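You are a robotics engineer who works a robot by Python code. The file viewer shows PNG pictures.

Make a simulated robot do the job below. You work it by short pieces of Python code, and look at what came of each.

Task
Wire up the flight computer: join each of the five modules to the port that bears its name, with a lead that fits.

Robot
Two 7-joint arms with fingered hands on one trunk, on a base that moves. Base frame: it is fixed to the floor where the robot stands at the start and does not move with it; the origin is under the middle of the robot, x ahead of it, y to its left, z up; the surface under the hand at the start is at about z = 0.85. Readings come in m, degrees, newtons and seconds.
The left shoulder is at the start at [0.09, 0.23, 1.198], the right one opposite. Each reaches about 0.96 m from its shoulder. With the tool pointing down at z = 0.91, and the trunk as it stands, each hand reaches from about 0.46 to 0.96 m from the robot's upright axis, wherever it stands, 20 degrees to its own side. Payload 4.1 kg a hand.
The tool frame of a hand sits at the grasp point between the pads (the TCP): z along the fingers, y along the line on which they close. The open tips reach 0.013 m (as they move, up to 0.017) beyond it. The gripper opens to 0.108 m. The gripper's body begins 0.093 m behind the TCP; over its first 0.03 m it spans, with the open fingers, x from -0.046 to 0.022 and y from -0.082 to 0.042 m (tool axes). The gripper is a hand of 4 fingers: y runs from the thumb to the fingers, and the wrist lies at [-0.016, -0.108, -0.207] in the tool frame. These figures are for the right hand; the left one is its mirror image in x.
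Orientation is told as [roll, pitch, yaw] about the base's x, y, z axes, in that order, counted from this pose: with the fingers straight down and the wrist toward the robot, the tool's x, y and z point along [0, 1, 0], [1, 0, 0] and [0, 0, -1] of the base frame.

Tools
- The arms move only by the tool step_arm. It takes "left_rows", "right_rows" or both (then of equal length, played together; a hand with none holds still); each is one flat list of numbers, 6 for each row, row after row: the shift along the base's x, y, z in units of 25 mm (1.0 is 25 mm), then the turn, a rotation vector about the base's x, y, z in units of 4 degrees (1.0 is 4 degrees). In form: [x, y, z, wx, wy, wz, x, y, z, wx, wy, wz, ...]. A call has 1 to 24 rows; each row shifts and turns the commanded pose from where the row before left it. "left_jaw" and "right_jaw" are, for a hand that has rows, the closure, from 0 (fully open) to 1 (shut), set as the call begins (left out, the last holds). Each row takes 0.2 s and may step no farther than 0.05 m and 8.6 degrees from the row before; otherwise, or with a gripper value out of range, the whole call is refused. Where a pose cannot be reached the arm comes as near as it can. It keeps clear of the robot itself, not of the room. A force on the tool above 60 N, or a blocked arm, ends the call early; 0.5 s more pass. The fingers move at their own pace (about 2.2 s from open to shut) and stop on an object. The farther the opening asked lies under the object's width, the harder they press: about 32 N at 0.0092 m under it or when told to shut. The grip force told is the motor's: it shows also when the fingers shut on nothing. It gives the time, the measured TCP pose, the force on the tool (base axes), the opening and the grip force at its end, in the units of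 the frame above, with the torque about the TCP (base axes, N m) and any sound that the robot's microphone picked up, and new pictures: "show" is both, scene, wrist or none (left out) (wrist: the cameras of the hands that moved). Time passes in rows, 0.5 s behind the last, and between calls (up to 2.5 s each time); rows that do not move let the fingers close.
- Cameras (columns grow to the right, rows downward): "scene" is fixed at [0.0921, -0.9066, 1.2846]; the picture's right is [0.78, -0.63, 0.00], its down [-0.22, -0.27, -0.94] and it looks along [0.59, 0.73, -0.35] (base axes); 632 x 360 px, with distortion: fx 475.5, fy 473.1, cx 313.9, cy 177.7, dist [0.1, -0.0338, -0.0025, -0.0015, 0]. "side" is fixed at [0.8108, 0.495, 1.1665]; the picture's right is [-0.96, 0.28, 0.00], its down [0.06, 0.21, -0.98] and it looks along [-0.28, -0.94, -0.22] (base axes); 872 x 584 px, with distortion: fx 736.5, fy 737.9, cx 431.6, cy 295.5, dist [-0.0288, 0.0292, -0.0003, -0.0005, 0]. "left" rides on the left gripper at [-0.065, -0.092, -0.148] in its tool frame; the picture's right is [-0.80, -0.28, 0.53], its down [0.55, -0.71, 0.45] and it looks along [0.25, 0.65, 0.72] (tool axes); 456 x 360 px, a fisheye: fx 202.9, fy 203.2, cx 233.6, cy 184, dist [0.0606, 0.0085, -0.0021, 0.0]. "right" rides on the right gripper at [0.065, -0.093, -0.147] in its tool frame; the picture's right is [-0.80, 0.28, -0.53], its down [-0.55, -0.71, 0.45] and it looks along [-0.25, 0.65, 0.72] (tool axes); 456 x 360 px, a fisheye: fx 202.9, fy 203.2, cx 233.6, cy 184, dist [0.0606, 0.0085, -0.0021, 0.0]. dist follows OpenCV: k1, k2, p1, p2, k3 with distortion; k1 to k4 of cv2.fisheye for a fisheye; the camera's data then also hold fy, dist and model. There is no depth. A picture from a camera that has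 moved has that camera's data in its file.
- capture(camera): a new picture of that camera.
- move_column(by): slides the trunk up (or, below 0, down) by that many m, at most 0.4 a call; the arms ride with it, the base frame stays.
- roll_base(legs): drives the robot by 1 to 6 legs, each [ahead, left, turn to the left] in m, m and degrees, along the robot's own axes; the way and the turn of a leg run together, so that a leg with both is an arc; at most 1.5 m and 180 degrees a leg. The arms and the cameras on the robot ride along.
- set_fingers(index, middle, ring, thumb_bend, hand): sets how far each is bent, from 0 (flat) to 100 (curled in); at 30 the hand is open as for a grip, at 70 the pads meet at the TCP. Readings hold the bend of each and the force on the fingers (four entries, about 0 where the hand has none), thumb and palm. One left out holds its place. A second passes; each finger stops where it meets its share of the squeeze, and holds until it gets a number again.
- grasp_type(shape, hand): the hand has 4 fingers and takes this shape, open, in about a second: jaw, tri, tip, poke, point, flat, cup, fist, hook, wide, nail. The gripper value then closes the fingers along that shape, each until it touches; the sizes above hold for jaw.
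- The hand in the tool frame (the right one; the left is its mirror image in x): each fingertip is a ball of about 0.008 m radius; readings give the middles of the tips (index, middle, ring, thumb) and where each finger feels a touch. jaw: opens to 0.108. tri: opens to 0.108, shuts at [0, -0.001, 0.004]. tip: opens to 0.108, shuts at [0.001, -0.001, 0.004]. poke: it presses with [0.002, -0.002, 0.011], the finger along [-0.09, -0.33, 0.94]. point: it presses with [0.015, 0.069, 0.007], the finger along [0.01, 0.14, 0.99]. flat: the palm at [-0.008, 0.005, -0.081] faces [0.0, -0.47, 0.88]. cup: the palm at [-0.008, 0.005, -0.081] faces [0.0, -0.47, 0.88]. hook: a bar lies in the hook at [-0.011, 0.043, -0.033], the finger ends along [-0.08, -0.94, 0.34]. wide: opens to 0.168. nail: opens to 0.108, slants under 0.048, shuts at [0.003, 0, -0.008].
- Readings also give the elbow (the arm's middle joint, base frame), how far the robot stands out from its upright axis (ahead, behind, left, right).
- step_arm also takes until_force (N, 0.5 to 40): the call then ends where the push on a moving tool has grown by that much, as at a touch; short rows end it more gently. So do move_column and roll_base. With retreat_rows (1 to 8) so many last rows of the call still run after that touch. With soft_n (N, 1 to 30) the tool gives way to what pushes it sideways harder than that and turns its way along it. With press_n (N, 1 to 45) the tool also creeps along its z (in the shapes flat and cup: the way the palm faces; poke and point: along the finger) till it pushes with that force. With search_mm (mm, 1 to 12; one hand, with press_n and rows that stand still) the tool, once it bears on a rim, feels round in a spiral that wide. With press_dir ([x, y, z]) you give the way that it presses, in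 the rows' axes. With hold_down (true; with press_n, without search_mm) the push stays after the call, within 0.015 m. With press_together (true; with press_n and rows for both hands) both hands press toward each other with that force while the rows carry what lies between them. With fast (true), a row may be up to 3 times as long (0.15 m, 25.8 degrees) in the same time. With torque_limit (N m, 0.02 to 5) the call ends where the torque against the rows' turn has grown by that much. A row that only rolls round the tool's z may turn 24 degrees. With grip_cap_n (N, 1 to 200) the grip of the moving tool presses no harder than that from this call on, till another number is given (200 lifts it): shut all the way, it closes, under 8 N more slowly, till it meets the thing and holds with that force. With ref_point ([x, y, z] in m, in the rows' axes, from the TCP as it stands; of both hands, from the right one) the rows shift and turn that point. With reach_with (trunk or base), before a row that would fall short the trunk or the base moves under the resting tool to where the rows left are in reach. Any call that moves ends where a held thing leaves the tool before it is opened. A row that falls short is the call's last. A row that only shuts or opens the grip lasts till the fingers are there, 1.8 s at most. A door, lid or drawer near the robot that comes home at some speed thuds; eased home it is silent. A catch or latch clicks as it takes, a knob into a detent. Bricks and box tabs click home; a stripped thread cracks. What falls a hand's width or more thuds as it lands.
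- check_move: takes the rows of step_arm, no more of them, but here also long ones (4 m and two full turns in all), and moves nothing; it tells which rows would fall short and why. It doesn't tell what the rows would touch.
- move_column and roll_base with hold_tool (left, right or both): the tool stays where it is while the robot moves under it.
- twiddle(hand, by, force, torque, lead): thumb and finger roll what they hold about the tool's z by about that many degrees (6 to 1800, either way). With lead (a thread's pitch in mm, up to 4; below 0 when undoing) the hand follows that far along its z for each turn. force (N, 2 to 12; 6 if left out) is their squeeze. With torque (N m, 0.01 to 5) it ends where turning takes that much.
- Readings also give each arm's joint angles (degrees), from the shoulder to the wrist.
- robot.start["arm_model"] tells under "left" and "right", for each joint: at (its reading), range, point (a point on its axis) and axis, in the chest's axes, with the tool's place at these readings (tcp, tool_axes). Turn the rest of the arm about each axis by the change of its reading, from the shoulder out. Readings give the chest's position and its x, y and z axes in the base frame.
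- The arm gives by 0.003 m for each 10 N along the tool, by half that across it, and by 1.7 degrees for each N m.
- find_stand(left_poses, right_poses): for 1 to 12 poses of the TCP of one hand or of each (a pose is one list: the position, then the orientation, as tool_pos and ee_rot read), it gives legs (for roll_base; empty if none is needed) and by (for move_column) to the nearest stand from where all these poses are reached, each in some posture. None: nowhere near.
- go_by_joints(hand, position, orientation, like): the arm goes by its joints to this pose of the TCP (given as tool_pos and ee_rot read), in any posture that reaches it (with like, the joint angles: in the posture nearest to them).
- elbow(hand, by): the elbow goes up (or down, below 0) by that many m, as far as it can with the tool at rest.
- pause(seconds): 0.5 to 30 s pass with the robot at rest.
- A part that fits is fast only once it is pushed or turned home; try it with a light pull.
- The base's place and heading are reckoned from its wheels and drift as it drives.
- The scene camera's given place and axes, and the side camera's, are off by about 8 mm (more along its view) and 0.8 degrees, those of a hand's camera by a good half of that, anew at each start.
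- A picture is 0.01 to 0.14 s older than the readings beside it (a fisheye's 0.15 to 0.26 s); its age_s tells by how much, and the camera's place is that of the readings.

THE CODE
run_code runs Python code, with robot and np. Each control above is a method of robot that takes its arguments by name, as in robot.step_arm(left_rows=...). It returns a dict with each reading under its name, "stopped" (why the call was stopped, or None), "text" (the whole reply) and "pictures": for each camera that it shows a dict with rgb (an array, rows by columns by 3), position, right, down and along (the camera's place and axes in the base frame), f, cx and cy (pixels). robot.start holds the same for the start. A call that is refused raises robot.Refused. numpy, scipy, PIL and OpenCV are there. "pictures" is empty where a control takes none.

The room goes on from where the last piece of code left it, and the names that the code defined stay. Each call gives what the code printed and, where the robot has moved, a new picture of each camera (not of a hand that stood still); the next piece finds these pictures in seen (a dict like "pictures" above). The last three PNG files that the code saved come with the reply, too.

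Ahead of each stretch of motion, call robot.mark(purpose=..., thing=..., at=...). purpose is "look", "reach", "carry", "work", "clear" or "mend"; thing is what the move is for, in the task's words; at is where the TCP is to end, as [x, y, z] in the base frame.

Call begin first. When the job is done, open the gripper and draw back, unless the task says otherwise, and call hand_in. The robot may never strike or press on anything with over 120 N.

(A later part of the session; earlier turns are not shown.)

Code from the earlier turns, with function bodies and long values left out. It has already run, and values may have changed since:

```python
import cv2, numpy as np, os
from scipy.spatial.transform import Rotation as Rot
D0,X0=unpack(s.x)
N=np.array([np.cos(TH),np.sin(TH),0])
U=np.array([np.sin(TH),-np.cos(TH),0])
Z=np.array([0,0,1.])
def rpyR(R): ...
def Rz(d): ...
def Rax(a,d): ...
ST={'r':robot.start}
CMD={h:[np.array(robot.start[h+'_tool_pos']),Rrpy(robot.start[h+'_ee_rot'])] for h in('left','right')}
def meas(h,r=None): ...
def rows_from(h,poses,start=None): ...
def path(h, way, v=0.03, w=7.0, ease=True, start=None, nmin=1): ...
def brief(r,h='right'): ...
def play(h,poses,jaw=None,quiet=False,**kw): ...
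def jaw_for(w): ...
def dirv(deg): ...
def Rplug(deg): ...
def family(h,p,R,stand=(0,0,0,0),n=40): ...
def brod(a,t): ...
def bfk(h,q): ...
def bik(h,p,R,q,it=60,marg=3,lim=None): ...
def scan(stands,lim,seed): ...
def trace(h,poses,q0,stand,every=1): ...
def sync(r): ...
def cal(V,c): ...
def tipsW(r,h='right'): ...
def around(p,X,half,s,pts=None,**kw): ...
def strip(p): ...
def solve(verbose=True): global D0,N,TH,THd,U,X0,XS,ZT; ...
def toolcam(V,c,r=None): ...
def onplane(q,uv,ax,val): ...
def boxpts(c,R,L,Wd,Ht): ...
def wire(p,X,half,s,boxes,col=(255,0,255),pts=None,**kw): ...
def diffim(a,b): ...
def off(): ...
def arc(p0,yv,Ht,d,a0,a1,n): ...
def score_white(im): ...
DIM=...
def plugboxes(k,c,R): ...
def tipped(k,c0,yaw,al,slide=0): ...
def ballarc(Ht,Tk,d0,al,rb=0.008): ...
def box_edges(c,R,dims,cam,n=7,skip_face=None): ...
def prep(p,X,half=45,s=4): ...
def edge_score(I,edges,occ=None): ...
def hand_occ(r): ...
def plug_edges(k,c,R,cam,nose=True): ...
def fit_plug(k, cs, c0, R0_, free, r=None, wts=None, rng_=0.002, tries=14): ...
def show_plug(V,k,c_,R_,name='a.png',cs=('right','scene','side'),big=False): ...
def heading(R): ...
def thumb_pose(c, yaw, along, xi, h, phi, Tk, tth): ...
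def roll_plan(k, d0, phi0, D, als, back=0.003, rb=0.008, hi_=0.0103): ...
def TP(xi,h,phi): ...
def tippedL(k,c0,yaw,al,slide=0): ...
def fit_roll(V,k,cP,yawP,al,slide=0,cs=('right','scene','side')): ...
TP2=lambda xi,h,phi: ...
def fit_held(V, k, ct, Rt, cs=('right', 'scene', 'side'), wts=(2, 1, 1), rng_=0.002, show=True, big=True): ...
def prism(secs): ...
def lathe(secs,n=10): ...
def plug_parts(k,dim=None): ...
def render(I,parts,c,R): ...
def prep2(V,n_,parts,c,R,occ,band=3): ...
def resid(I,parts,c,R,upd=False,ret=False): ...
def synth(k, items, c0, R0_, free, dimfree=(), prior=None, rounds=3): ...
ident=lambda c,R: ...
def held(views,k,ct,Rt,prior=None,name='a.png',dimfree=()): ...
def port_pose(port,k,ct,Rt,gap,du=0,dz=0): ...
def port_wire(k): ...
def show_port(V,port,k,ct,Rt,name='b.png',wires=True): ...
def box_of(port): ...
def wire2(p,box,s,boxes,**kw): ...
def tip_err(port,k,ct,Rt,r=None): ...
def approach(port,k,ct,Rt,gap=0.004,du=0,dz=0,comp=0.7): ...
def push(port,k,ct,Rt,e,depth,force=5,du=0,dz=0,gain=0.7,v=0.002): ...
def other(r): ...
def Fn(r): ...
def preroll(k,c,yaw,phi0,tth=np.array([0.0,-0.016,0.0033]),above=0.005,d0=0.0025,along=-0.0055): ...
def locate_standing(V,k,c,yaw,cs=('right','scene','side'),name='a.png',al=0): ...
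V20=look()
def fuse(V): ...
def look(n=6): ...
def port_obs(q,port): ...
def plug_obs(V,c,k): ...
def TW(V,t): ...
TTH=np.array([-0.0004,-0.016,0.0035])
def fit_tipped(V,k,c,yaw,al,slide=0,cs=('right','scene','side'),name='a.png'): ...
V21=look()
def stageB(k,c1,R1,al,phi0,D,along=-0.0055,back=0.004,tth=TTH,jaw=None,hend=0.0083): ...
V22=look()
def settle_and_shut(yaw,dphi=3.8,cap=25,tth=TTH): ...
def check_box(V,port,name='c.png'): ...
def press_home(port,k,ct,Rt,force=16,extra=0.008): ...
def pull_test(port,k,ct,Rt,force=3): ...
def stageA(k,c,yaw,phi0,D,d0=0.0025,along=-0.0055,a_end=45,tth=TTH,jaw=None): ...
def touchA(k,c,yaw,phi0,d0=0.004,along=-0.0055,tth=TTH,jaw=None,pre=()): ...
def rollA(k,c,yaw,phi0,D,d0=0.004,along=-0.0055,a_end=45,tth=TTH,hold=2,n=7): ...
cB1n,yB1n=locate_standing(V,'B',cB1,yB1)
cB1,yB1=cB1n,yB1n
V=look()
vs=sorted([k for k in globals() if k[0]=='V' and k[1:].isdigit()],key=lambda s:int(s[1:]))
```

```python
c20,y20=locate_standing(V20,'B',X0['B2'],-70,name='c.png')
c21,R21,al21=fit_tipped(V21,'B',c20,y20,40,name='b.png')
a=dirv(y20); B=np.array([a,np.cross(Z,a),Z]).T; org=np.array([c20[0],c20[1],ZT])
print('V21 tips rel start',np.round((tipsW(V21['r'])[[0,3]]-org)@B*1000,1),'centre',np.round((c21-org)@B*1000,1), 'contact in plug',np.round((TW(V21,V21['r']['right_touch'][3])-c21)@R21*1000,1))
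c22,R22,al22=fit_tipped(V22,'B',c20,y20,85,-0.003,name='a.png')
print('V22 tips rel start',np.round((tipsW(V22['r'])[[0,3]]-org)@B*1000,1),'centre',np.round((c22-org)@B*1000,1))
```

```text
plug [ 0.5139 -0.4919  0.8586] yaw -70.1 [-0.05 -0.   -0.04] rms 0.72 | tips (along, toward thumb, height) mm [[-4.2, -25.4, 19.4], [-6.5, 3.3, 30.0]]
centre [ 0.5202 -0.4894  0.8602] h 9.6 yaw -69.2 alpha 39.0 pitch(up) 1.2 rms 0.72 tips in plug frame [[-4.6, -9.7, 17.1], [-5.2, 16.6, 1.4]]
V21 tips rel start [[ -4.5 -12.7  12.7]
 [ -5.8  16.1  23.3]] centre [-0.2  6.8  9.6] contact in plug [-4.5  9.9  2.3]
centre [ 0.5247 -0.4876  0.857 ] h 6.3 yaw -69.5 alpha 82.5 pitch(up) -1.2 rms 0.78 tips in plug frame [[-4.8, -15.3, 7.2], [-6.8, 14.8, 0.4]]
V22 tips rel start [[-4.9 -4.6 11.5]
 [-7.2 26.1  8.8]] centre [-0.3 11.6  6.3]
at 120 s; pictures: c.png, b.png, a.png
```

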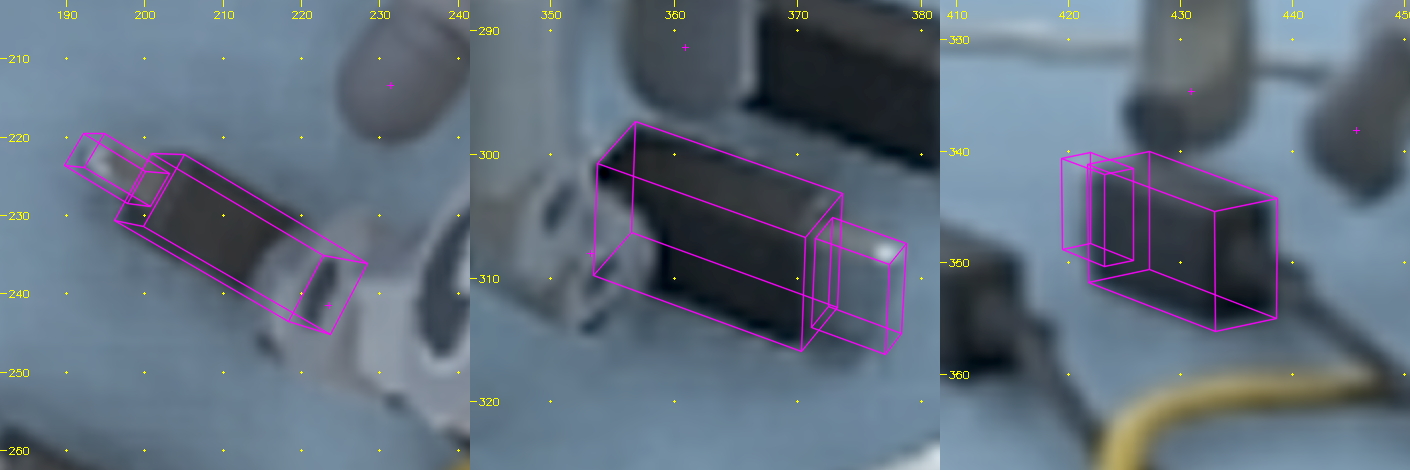

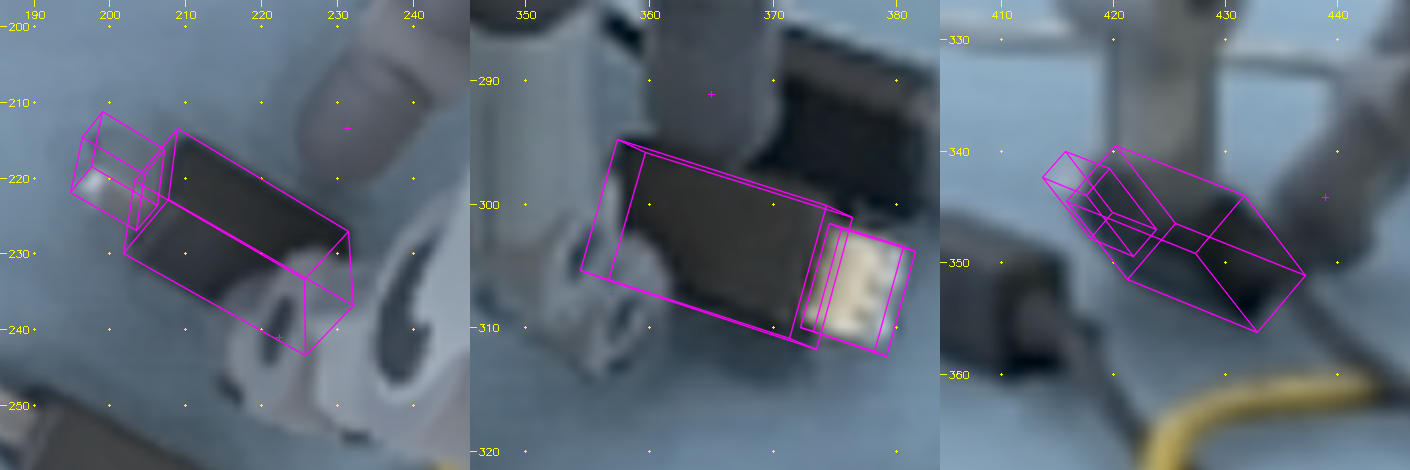

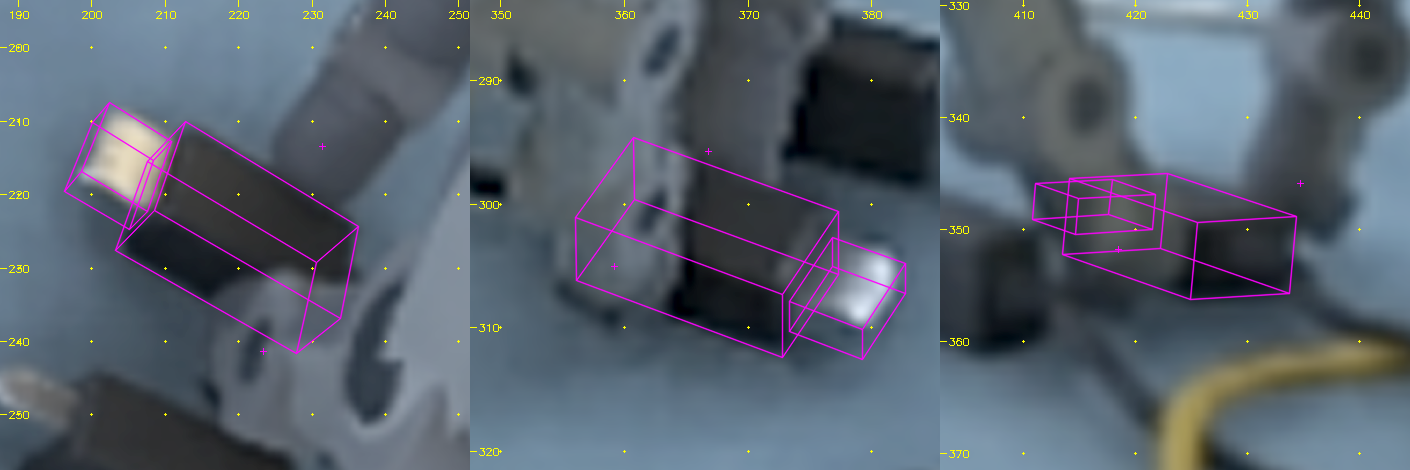

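```python
for k_ in ('V13','V14','V23','V24','V25','V20','V30'): print(k_,globals()[k_]['r']['right_wrist_torque'])
cB1=np.array([0.5623,-0.4779,ZT+0.008]); yB1=-85.3
robot.mark(purpose='mend',thing='other plug of the RADIO lead (thumb slipped off; roll it flat again)',at=[float(v) for v in cB1+[0.01,0,0.004]])
r=touchA('B',cB1,yB1,21,d0=0.0022,pre=[(0.004,0.0268,21)])
V=look(); V34=V
c1,R1,al=fit_tipped(V,'B',cB1,yB1,0,name='b.png')
```

```text
V13 [0.01, 0.0, -0.04]
V14 [0.01, 0.0, 0.05]
V23 [0.01, -0.03, 0.0]
V24 [0.01, -0.05, -0.05]
V25 [0.0, 0.02, -0.03]
V20 [-0.03, -0.02, 0.05]
V30 [-0.03, 0.02, 0.01]
touch: stopped in row 9 (right hand): the force on the tool changed by as much as was asked; the commanded pose now lies on the row's line, as far along as the tool got thumb [-4.6  3.3 23. ] F [-0.6, -0.6, 2.2] [0.1, 0.1, 0.0, 0.1, 3.1, 0.0] [None, None, None, [0.0001, -0.0129, 0.0099]] [[0.0008, 0.0151, 0.0044], [-0.0095, -0.0039, -0.0506], [-0.0275, -0.0075, -0.0601], [0.0003, -0.0155, 0.002]]
centre [ 0.5626 -0.478   0.8583] h 7.6 yaw -85.8 alpha 0.0 pitch(up) -0.5 rms 0.71 tips in plug frame [[-3.0, 2.4, 26.0], [-4.0, 15.8, -1.6]]
at 123 s; pictures: scene, right, side, b.png
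```

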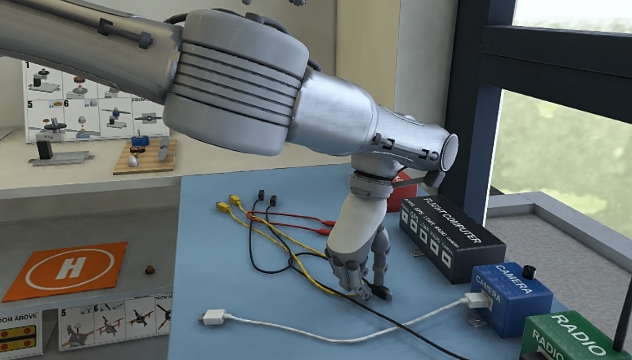

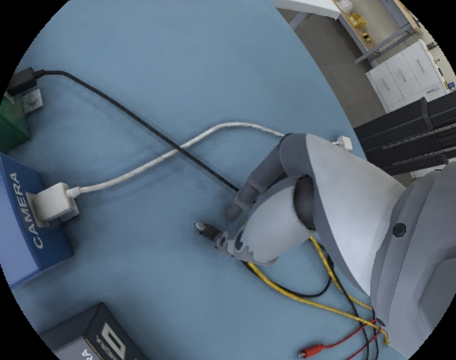

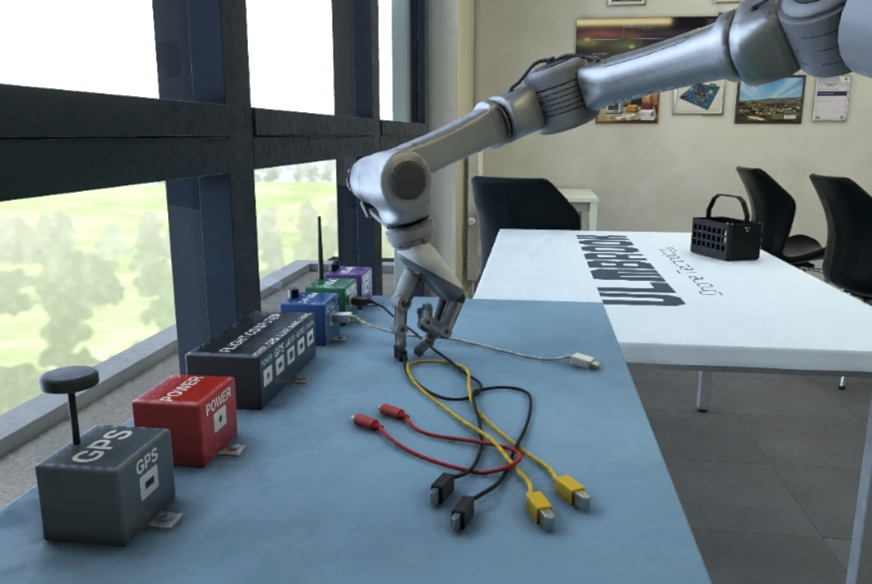

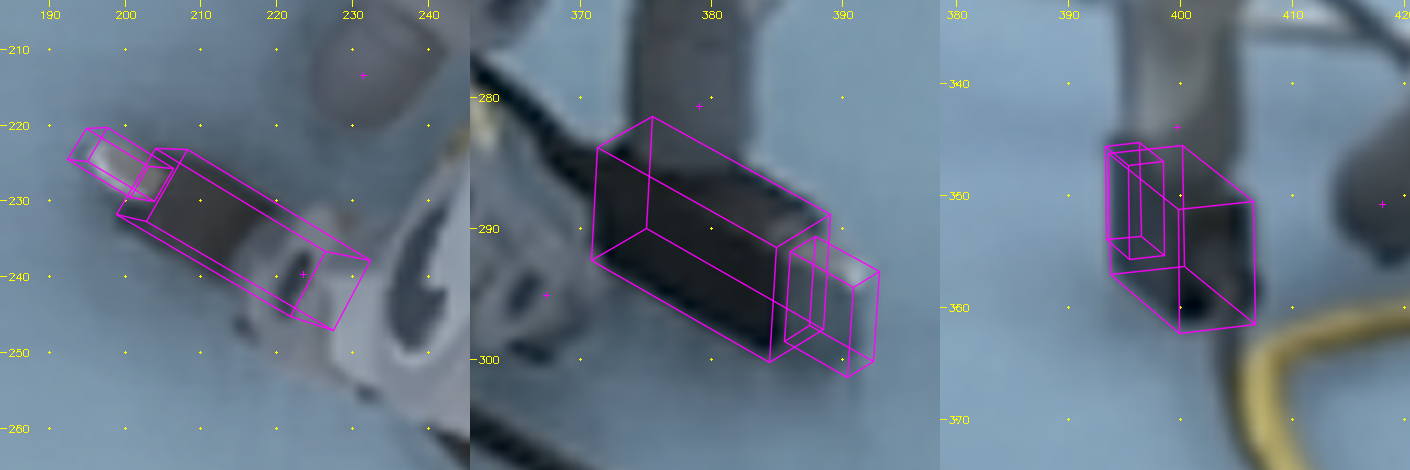

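```python
cB1=np.array([c1[0],c1[1],ZT+0.008]); yB1=-85.5
def thumb_now(c,yaw,r=None):
    r=r or ST['r']; a=dirv(yaw); B=np.array([a,np.cross(Z,a),Z]).T; org=np.array([c[0],c[1],ZT])
    return np.round((tipsW(r)[[0,3]]-org)@B*1000,1).tolist()
def roll_rel(yaw,steps,tth=TTH,**kw):
    # steps: (side shift, height change, change of lean) of the thumb tip, counted from the commanded pose
    p,R=CMD['right']; a=dirv(yaw); s_=np.cross(Z,a); th=p+R@tth; out=[]
    for dx,dh,dphi in steps:
        R2=Rax(a,dphi)@R; out.append((th+s_*dx+Z*dh-R2@tth,R2))
    r=play('right',out,quiet=True,**kw)
    if not r['stopped']: CMD['right'][1]=out[-1][1]
    print('F',r['right_contact_force'],r['right_finger forces'],r.get('right_touch'),r['right_fingertips'][0],r['right_fingertips'][3],r['right_ee_rot'],r['stopped'],other(r)); return r
print(rpyR(Rax(dirv(yB1),-2)@CMD['right'][1]),rpyR(CMD['right'][1]))
r=roll_rel(yB1,[(0.002,0.0005,-1),(0.004,0.001,-2),(0.006,0.0012,-2.5),(0.0078,0.0012,-2.5)],press_n=3.5,press_dir=[0,0,-1])
V=look(); V35=V
print(thumb_now(cB1,yB1))
c1,R1,al=fit_tipped(V,'B',cB1,yB1,20,name='b.png')
```

```text
[  -0.0074   19.     -175.3025] [  -0.    21.  -175.3]
F [0.9, 0.0, 4.4] [0.0, 0.0, 0.1, 0.0, 3.7, 0.0] [None, None, None, [-0.0001, -0.0104, 0.0081]] [0.0008, 0.0151, 0.0044] [-0.0007, -0.0153, 0.0031] [0.3, 18.3, -175.0] None []
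[[-3.2, -19.8, 12.0], [-5.0, 8.6, 22.8]]
centre [ 0.5657 -0.4778  0.8599] h 9.2 yaw -85.8 alpha 18.8 pitch(up) -0.2 rms 0.70 tips in plug frame [[-3.1, -4.8, 22.6], [-5.1, 14.6, -0.8]]
at 124 s; pictures: scene, right, side, b.png
```

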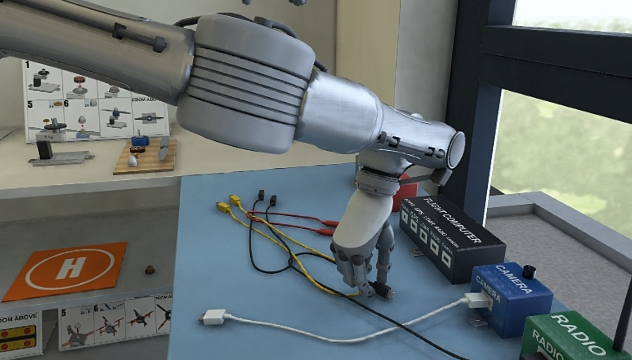

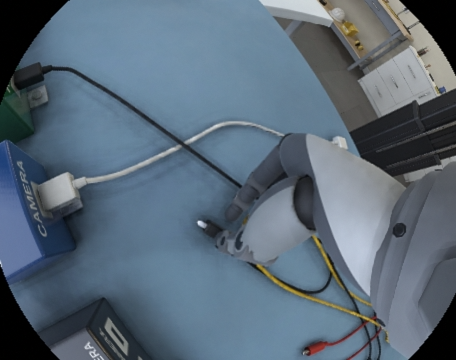

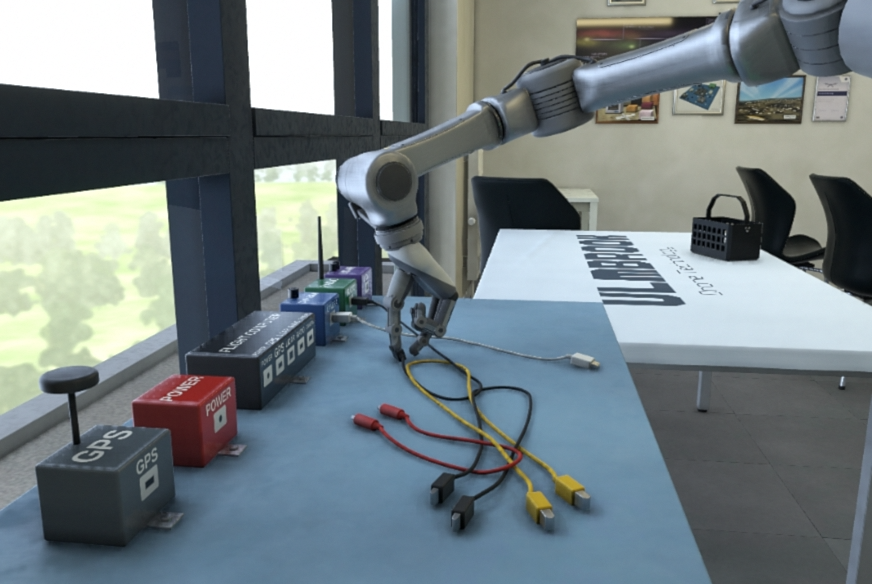

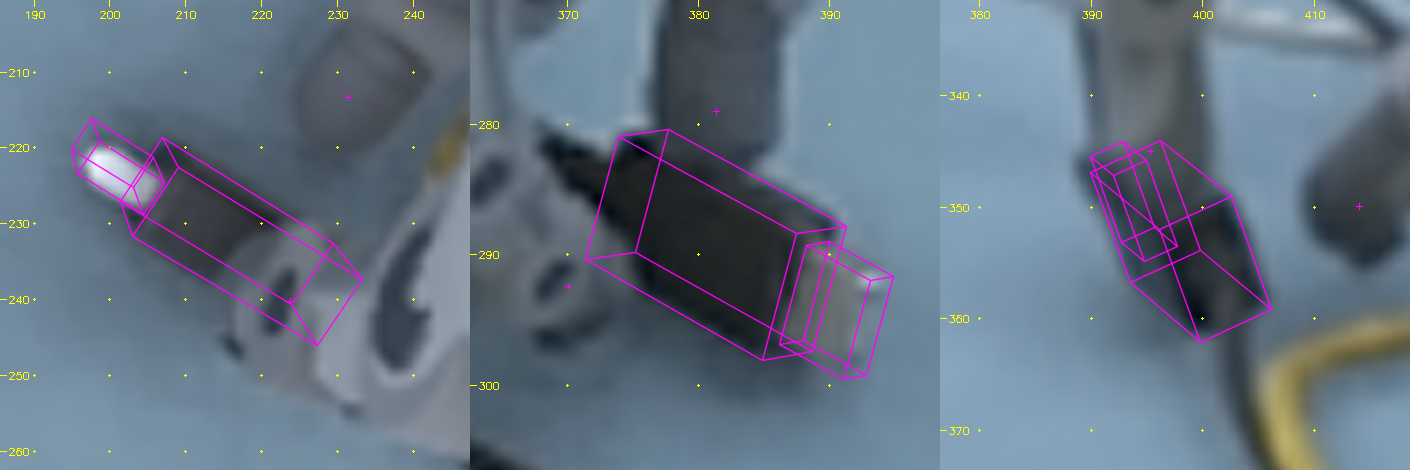

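```python
r=roll_rel(yB1,[(0.002,0.0001,0.3),(0.004,0.0,0.6),(0.0058,-0.0003,0.8),(0.0072,-0.0006,0.8)],press_n=4,press_dir=[0,0,-1])
V=look(); V36=V
print(thumb_now(cB1,yB1))
c1,R1,al=fit_tipped(V,'B',cB1,yB1,38,name='b.png')
```

```text
F [0.6, -1.0, 3.5] [0.1, 0.0, 0.1, 0.0, 2.6, 0.0] [None, None, None, [-0.0006, -0.0101, 0.0069]] [0.0008, 0.0151, 0.0044] [-0.0002, -0.0165, 0.0023] [0.2, 19.2, -174.8] None []
[[-4.0, -12.2, 11.6], [-5.3, 16.9, 23.9]]
centre [ 0.57   -0.4768  0.8603] h 9.6 yaw -85.6 alpha 39.3 pitch(up) -2.1 rms 0.70 tips in plug frame [[-3.4, -11.1, 16.4], [-5.3, 16.9, 1.6]]
at 125 s; pictures: scene, right, side, b.png
```

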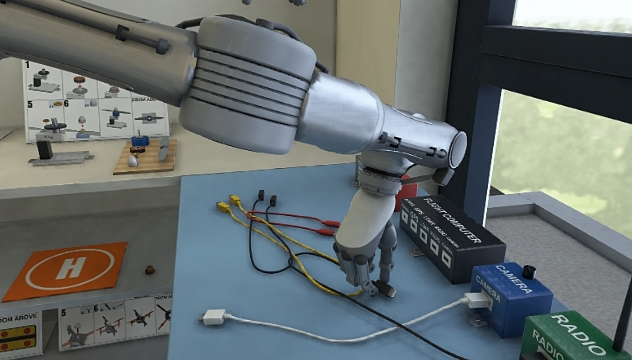

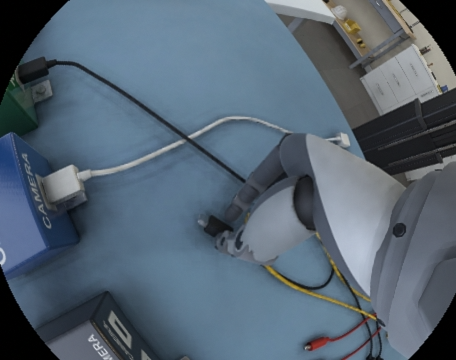

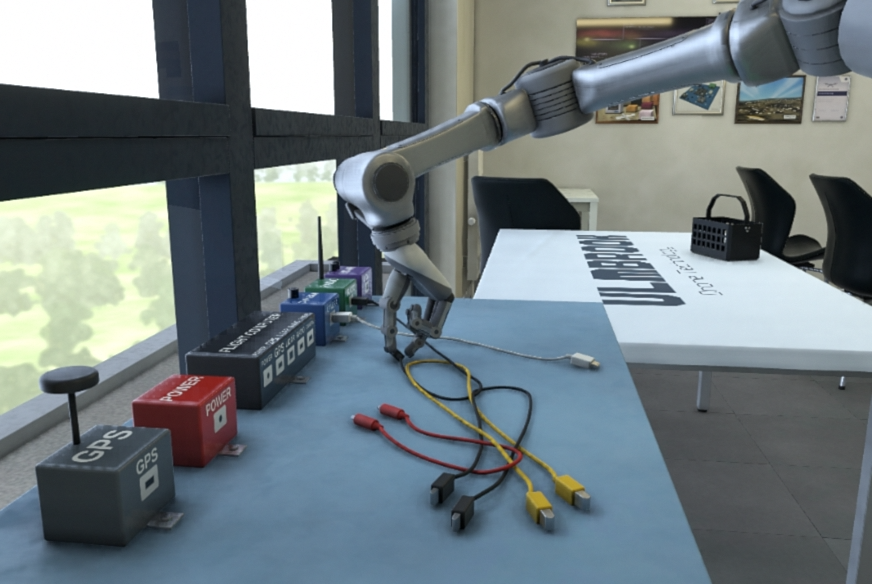

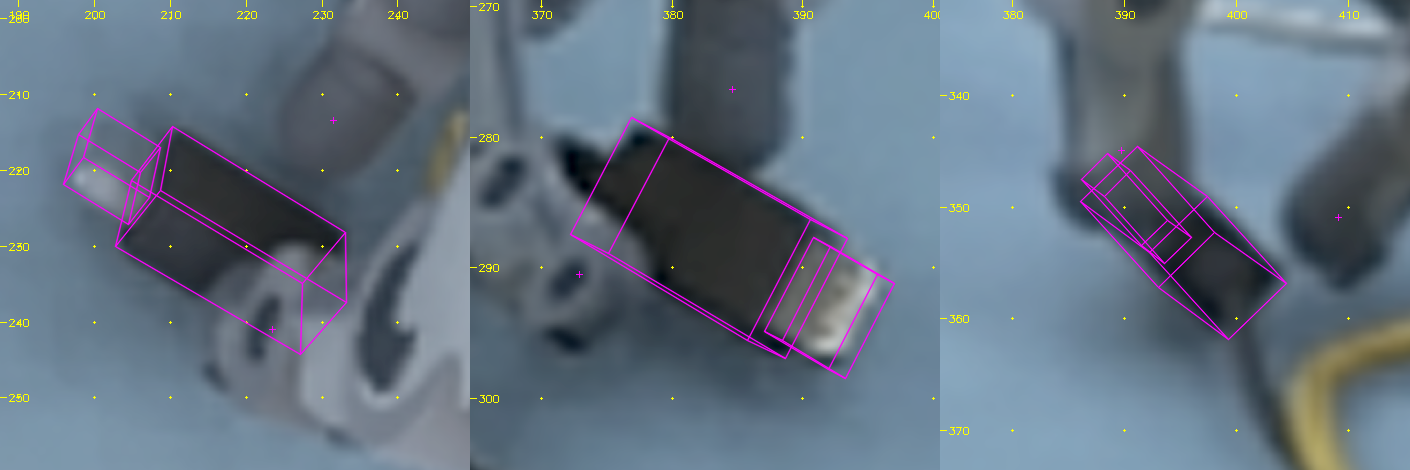

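```python
cQ,yq=stageB('B',c1,R1,al,19.2,0.0302)
V=look(); V37=V
c2,R2,al2=fit_tipped(V,'B',cQ,yq,85,-0.003)
```

```text
d now 5.9 now minus plan [ 1.1 -0.1  0.3] off [ 0.7 -0.   0.2]
[[12.6, 21.5, 19.2], [14.2, 20.2, 16.4], [15.7, 18.7, 13.2], [17.1, 16.8, 9.6], [18.3, 14.8, 5.7], [19.3, 12.4, 1.3], [20.0, 9.8, -3.5], [20.0, 8.3, -6.0]]
t 127.4 stopped None | pos [0.5748, -0.4724, 0.8658] nu [0.7203 0.1863 0.8658] rot [0.2, -6.2, -175.5] | err mm [ 2.6 -0.2  1.9]
   F [0.6, -1.4, 5.1] T [-0.03, -0.12, 0.05] w 0.0122 grip 0.0 ff [1.5, 0.1, 0.0, 0.1, 6.3, 0.0] tips [[-0.0002, 0.0164, 0.0052], [-0.0095, -0.0039, -0.0506], [-0.0275, -0.0075, -0.0601], [-0.0001, -0.0148, 0.0043]] q [59.1, 47.8, -73.1, 33.0, -94.0, 111.1, -9.9]
   extra {'right_touch': [[0.0012, 0.009, 0.004], None, None, [0.0023, -0.0156, 0.0113]], "right joints allow a turn about the tool's z of": [170.0, -170.0]}
[[0.0012, 0.009, 0.004], None, None, [0.0023, -0.0156, 0.0113]]
centre [ 0.5734 -0.4767  0.8563] h 5.7 yaw -88.5 alpha 92.1 pitch(up) -1.0 rms 0.74 tips in plug frame [[-3.4, -15.6, 4.8], [-4.9, 15.6, 3.5]]
at 128 s; pictures: scene, right, side, a.png
```

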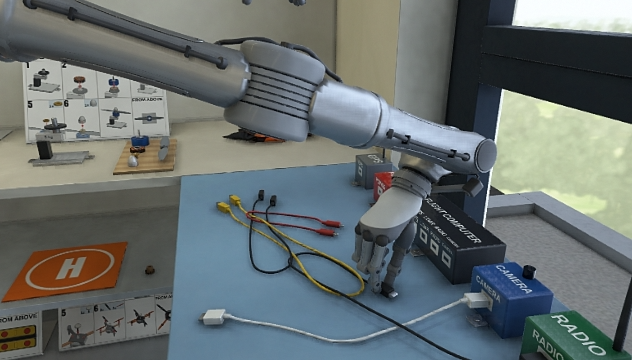

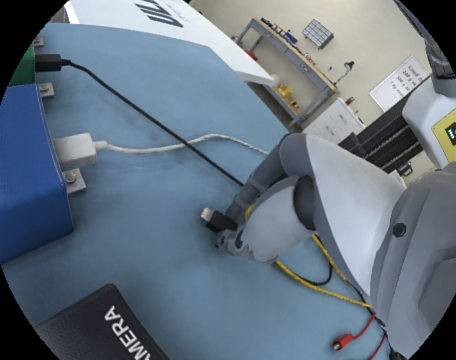

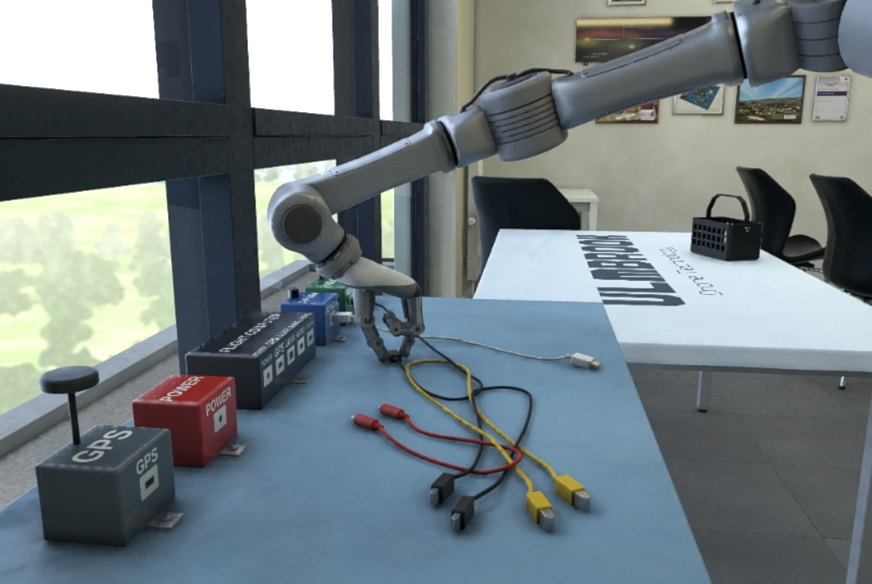

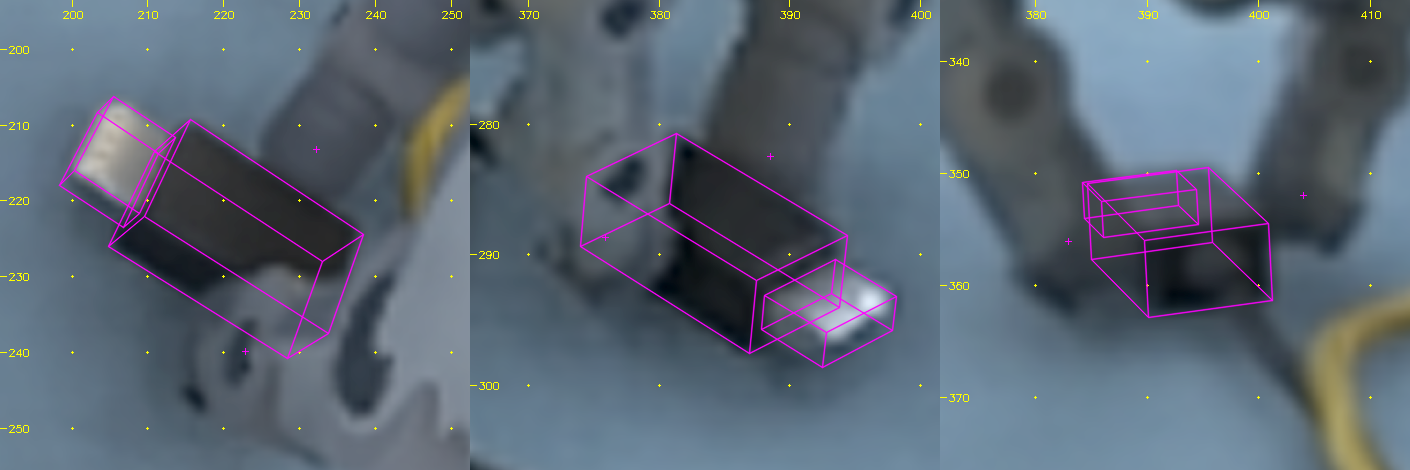

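```python
robot.mark(purpose='reach',thing='other plug of the RADIO lead',at=[float(v) for v in CMD['right'][0]])
r=settle_and_shut(yq)
V=look(); V38=V
ct,Rt=held([(V,('right','scene','side'))],'B',np.array([0.005,0,0.007]),Rot.from_euler('xyz',[2,0,0],degrees=True).as_matrix())
g1=port_pose('fRAD','B',ct,Rt,0.025,du=-0.004,dz=0.008); g2=port_pose('fRAD','B',ct,Rt,0.007,dz=0.001)
p,R=CMD['right']
way=[(p+Z*0.03+np.array([0.008,0,0]),Rz(8)@R),g1,g2]
ps=path('right',way,v=0.02,w=7)
q=trace('right',ps,V['r']['right_joint angles'],(0,0,0,0.12),every=2)
print(robot.check_move(right_rows=rows_from('right',ps))['text'][:300])
```

```text
settled F [1.1, 0.4, 4.6] [1.9, 0.1, 0.1, 0.0, 5.2, 0.0] [[0.0007, 0.0076, 0.0035], None, None, [0.0023, -0.0148, 0.0091]]
shut 0.0114 25.1 [23.7, 0.0, 0.0, 0.0, 24.6, 0.0] [[0.0013, 0.0085, 0.0041], None, None, [0.0003, -0.0091, 0.0031]]
in tool: centre [ 4.6 -0.4  7.3] rot xyz [ 2.3 -0.1  1.2] tip [27.9  0.1  7.3] sd [0.07 0.14 0.11 0.26 0.13 0.14] rms 0.69 
0 [ 0.575 -0.472  0.873] [   0.   -2. -173.] [ 64.  51. -91.  38. -79. 103. -10.] e0 m12 elbow [ 0.39 -0.46  1.22]
2 [ 0.589 -0.469  0.894] [   0.   -2. -161.] [ 70.  51. -98.  42. -80. 101. -17.] e0 m14 elbow [ 0.4  -0.45  1.25]
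4 [ 0.608 -0.461  0.896] [   0.   -2. -148.] [  73.   50. -102.   44.  -83.   98.  -26.] e0 m17 elbow [ 0.41 -0.43  1.26]
6 [ 0.628 -0.454  0.898] [   0.   -2. -134.] [  75.   48. -104.   47.  -89.   94.  -34.] e0 m21 elbow [ 0.42 -0.43  1.27]
8 [ 0.647 -0.446  0.899] [   0.   -2. -120.] [  77.   48. -105.   50.  -94.   90.  -41.] e0 m25 elbow [ 0.42 -0.42  1.27]
10 [ 0.667 -0.45   0.895] [   0.   -2. -114.] [  76.   47. -104.   47.  -98.   88.  -47.] e0 m27 elbow [ 0.42 -0.41  1.27]
every row is in reach
right fingertips at the last pose, as now bent (base frame): [[0.668, -0.465, 0.889], [0.666, -0.444, 0.953], [0.65, -0.434, 0.961], [0.677, -0.441, 0.889]]
at 130 s; pictures: scene, right, side, a.png
```

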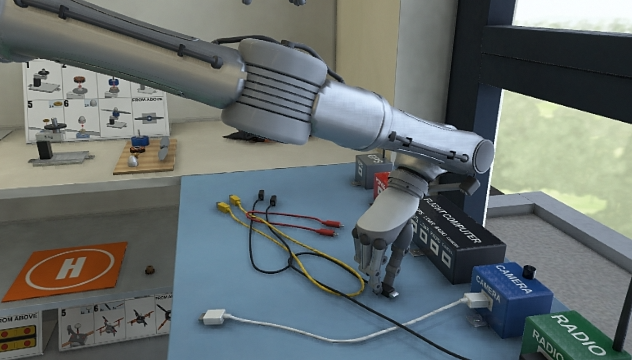

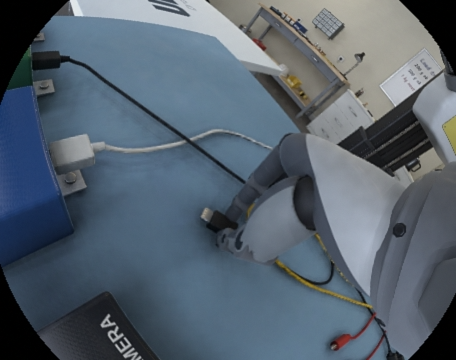

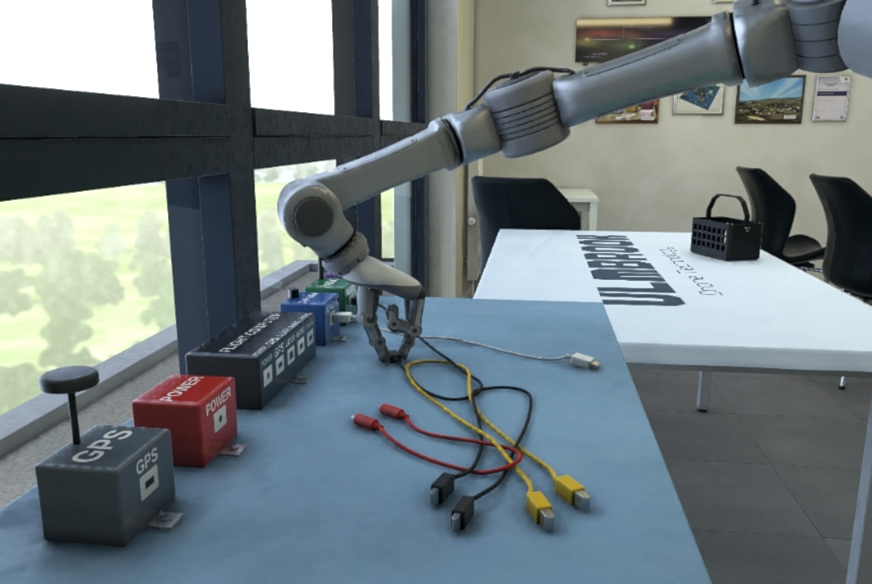

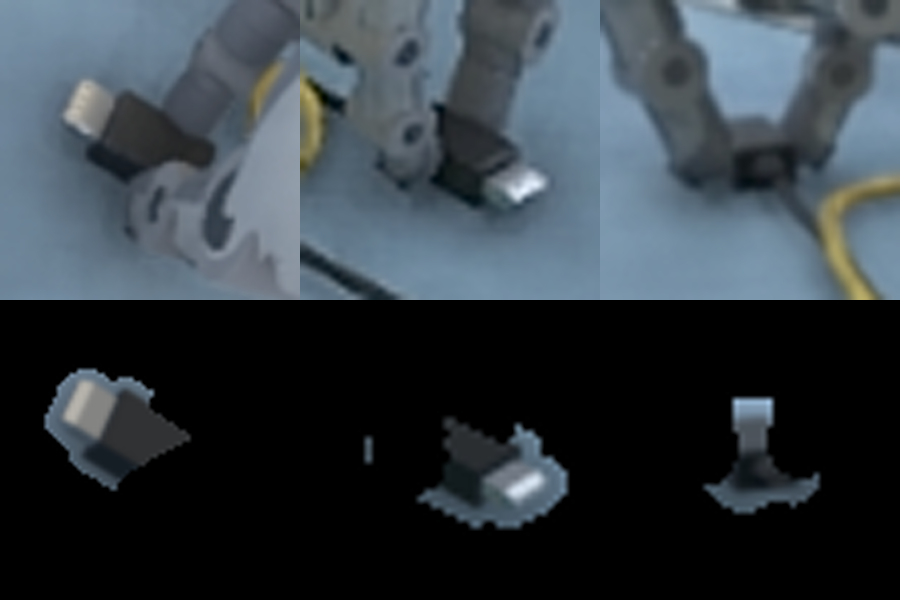

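```python
robot.mark(purpose='carry',thing='RADIO lead plug to the flight computer RADIO port',at=[float(v) for v in g2[0]])
r=play('right',ps+[ps[-1]])
V=look(); V39=V
ct,Rt=held([(V,('right','scene','side'))],'B',ct,Rt)
show_port(V,'fRAD','B',ct,Rt); check_box(V,'fRAD')
```

```text
t 133.0 stopped None | pos [0.6714, -0.4528, 0.893] nu [0.7997 0.1278 0.893 ] rot [0.3, -2.6, -113.3] | err mm [ 0.5  0.8 -0.3]
   F [0.2, -0.2, -0.2] T [0.02, -0.04, -0.02] w 0.011 grip 25.9 ff [23.8, 0.1, 0.1, 0.0, 23.9, 0.1] tips [[0.0009, 0.0121, 0.0047], [-0.0096, -0.003, -0.0637], [-0.0266, -0.005, -0.0711], [0.0012, -0.0145, 0.0027]] q [69.2, 48.6, -84.0, 50.4, -114.2, 95.4, -48.1]
   extra {'right_touch': [[0.0009, 0.0082, 0.0041], None, None, [0.0003, -0.0091, 0.0034]], "right joints allow a turn about the tool's z of": [30.0, -110.0]}
in tool: centre [4.5 0.1 7.4] rot xyz [ 4.7 -1.7  0.8] tip [27.7  0.5  8.1] sd [0.1  0.13 0.13 0.33 0.15 0.16] rms 0.66 
tip minus port (n,u,z) mm [-7.3 -0.6  0.1] plug angles in port frame [ 2.2 -1.4 -0.7]
at 133 s; pictures: scene, right, side, a.png, b.png, c.png
```

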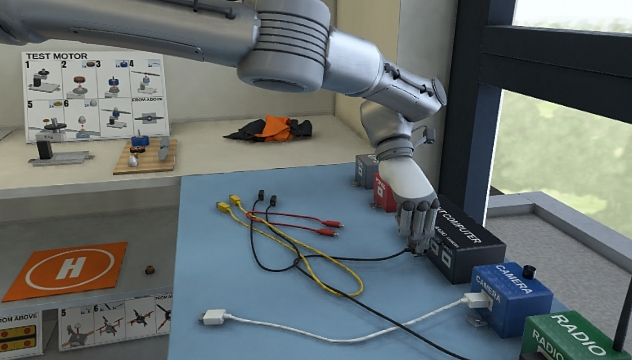

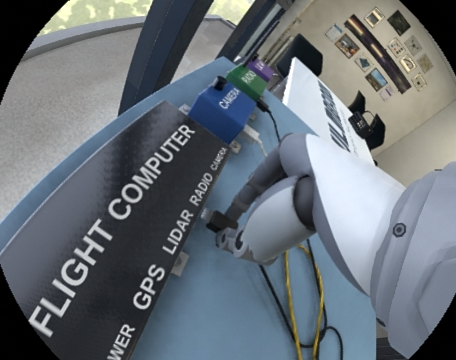

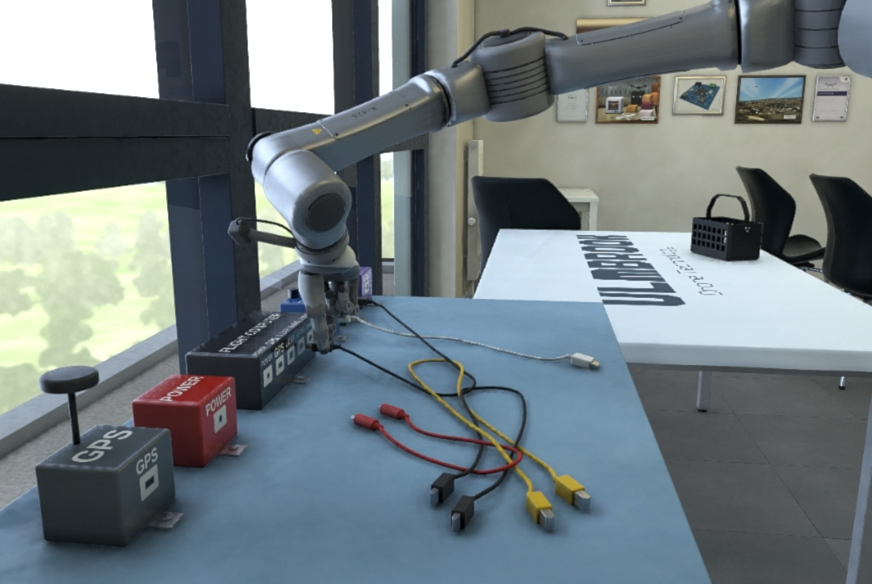

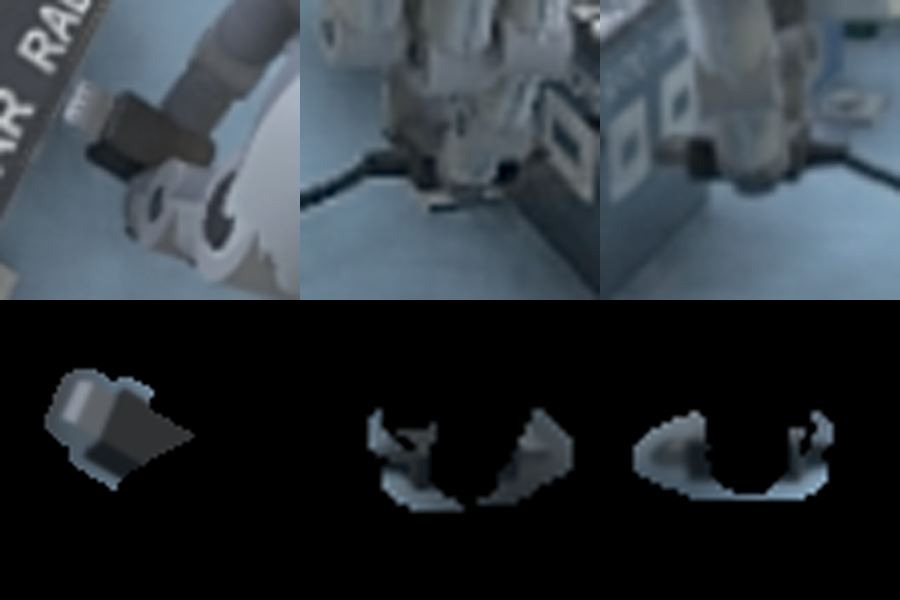

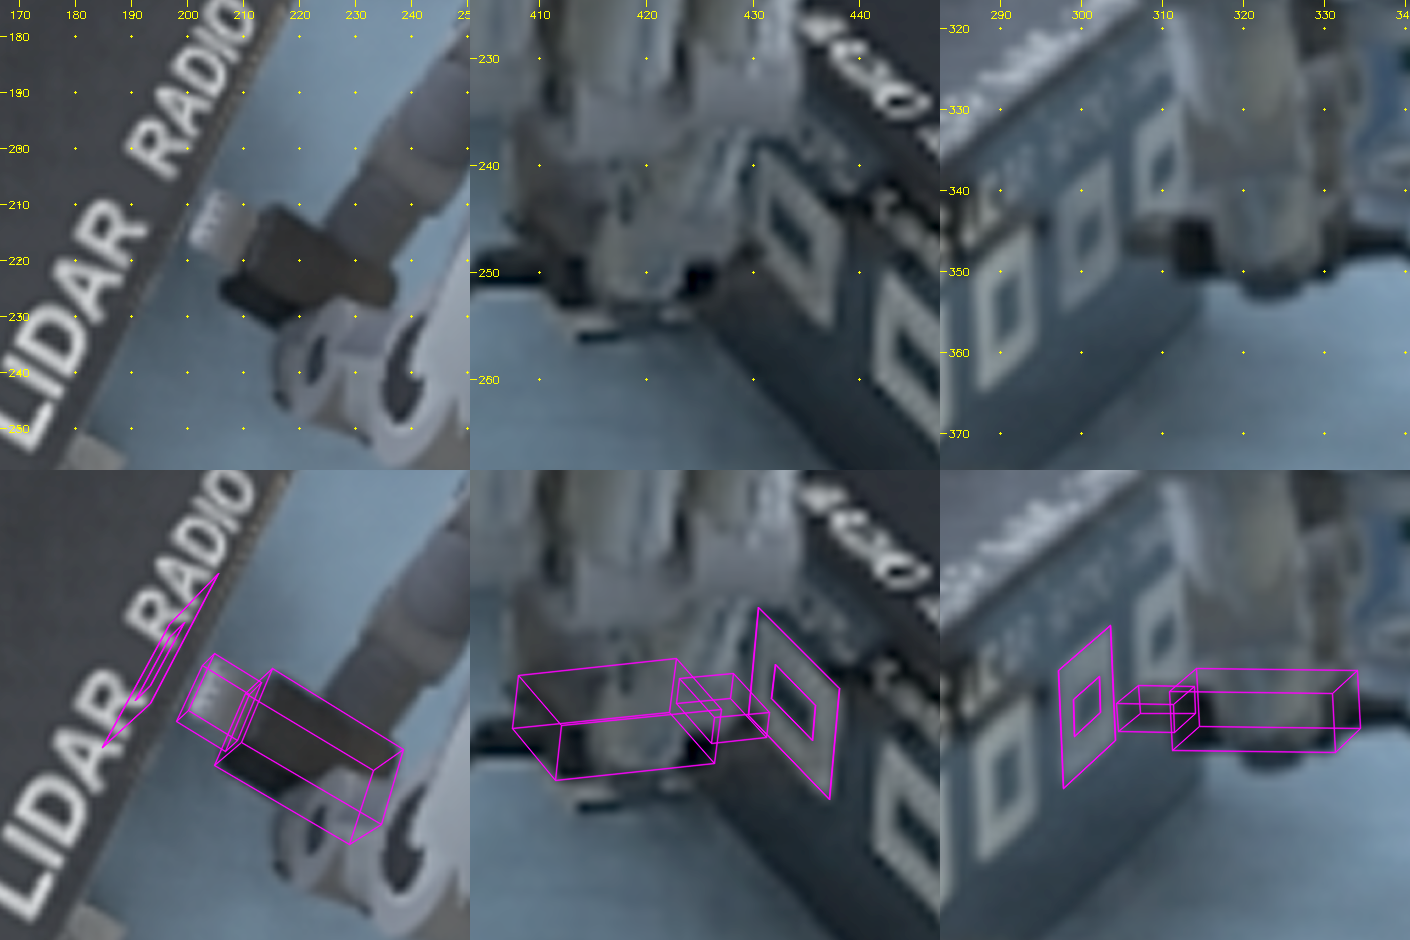

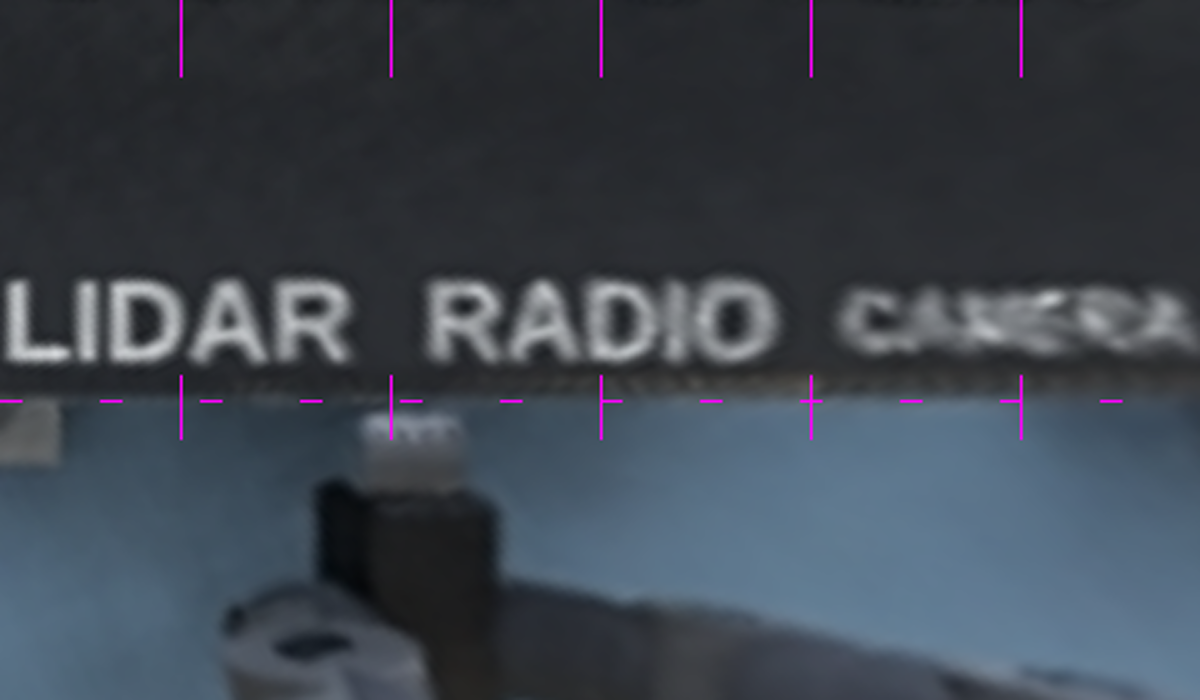

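```python
robot.mark(purpose='work',thing='RADIO lead plug into the flight computer RADIO port',at=[float(v) for v in CMD['right'][0]+N*0.017])
e=tip_err('fRAD','B',ct,Rt); print(e*1000)
# take out most of the small roll error about the plug's own axis on the way in
p,R=CMD['right']; pm,Rm=meas('right'); tip=pm+Rm@(ct+Rt[:,0]*0.023); Rc=Rax(N,-1.6)
p1=tip+Rc@(p-tip)-U*(e[1]+0.0000)-Z*(e[2]-0.0002)+N*0.002; R1_=Rc@R; p2=p1+N*(0.013-e[0]-0.002)
r=play('right',[(p1,R1_)]+path('right',[(p2,R1_)],v=0.0025,start=(p1,R1_),ease=False),until_force=8,quiet=True)
e=tip_err('fRAD','B',ct,Rt); print('push: tip-port',np.round(e*1000,1),'F',Fn(r),r['right_ee_rot'],other(r))
if e[0]>0.003:
    r=press_home('fRAD','B',ct,Rt)
V=look(); V40=V
show_port(V,'fRAD','B',ct,Rt)
```

```text
[-7.3142 -0.5712  0.0624]
push: tip-port [5.1 0.5 0.3] F [-1.9 -0.2 -0.4] [0.3, -3.8, -113.5] ["stopped in row 8 (right hand): the force on the tool changed by as much as was asked; the commanded pose now lies on the row's line, as far along as the tool got"]
home: tip-port [10.4 -0.3 -1.3] F [-7.5 -0.6  0.5] [-0.02, 0.05, -0.03] [-0.3, -3.9, -113.5] 0.0105 ['heard: snap', 'stopped in row 9 (right hand):']
tip minus port (n,u,z) mm [10.3 -0.3 -1.2] plug angles in port frame [ 0.8 -1.8 -0.5]
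at 137 s; pictures: scene, right, side, b.png
```

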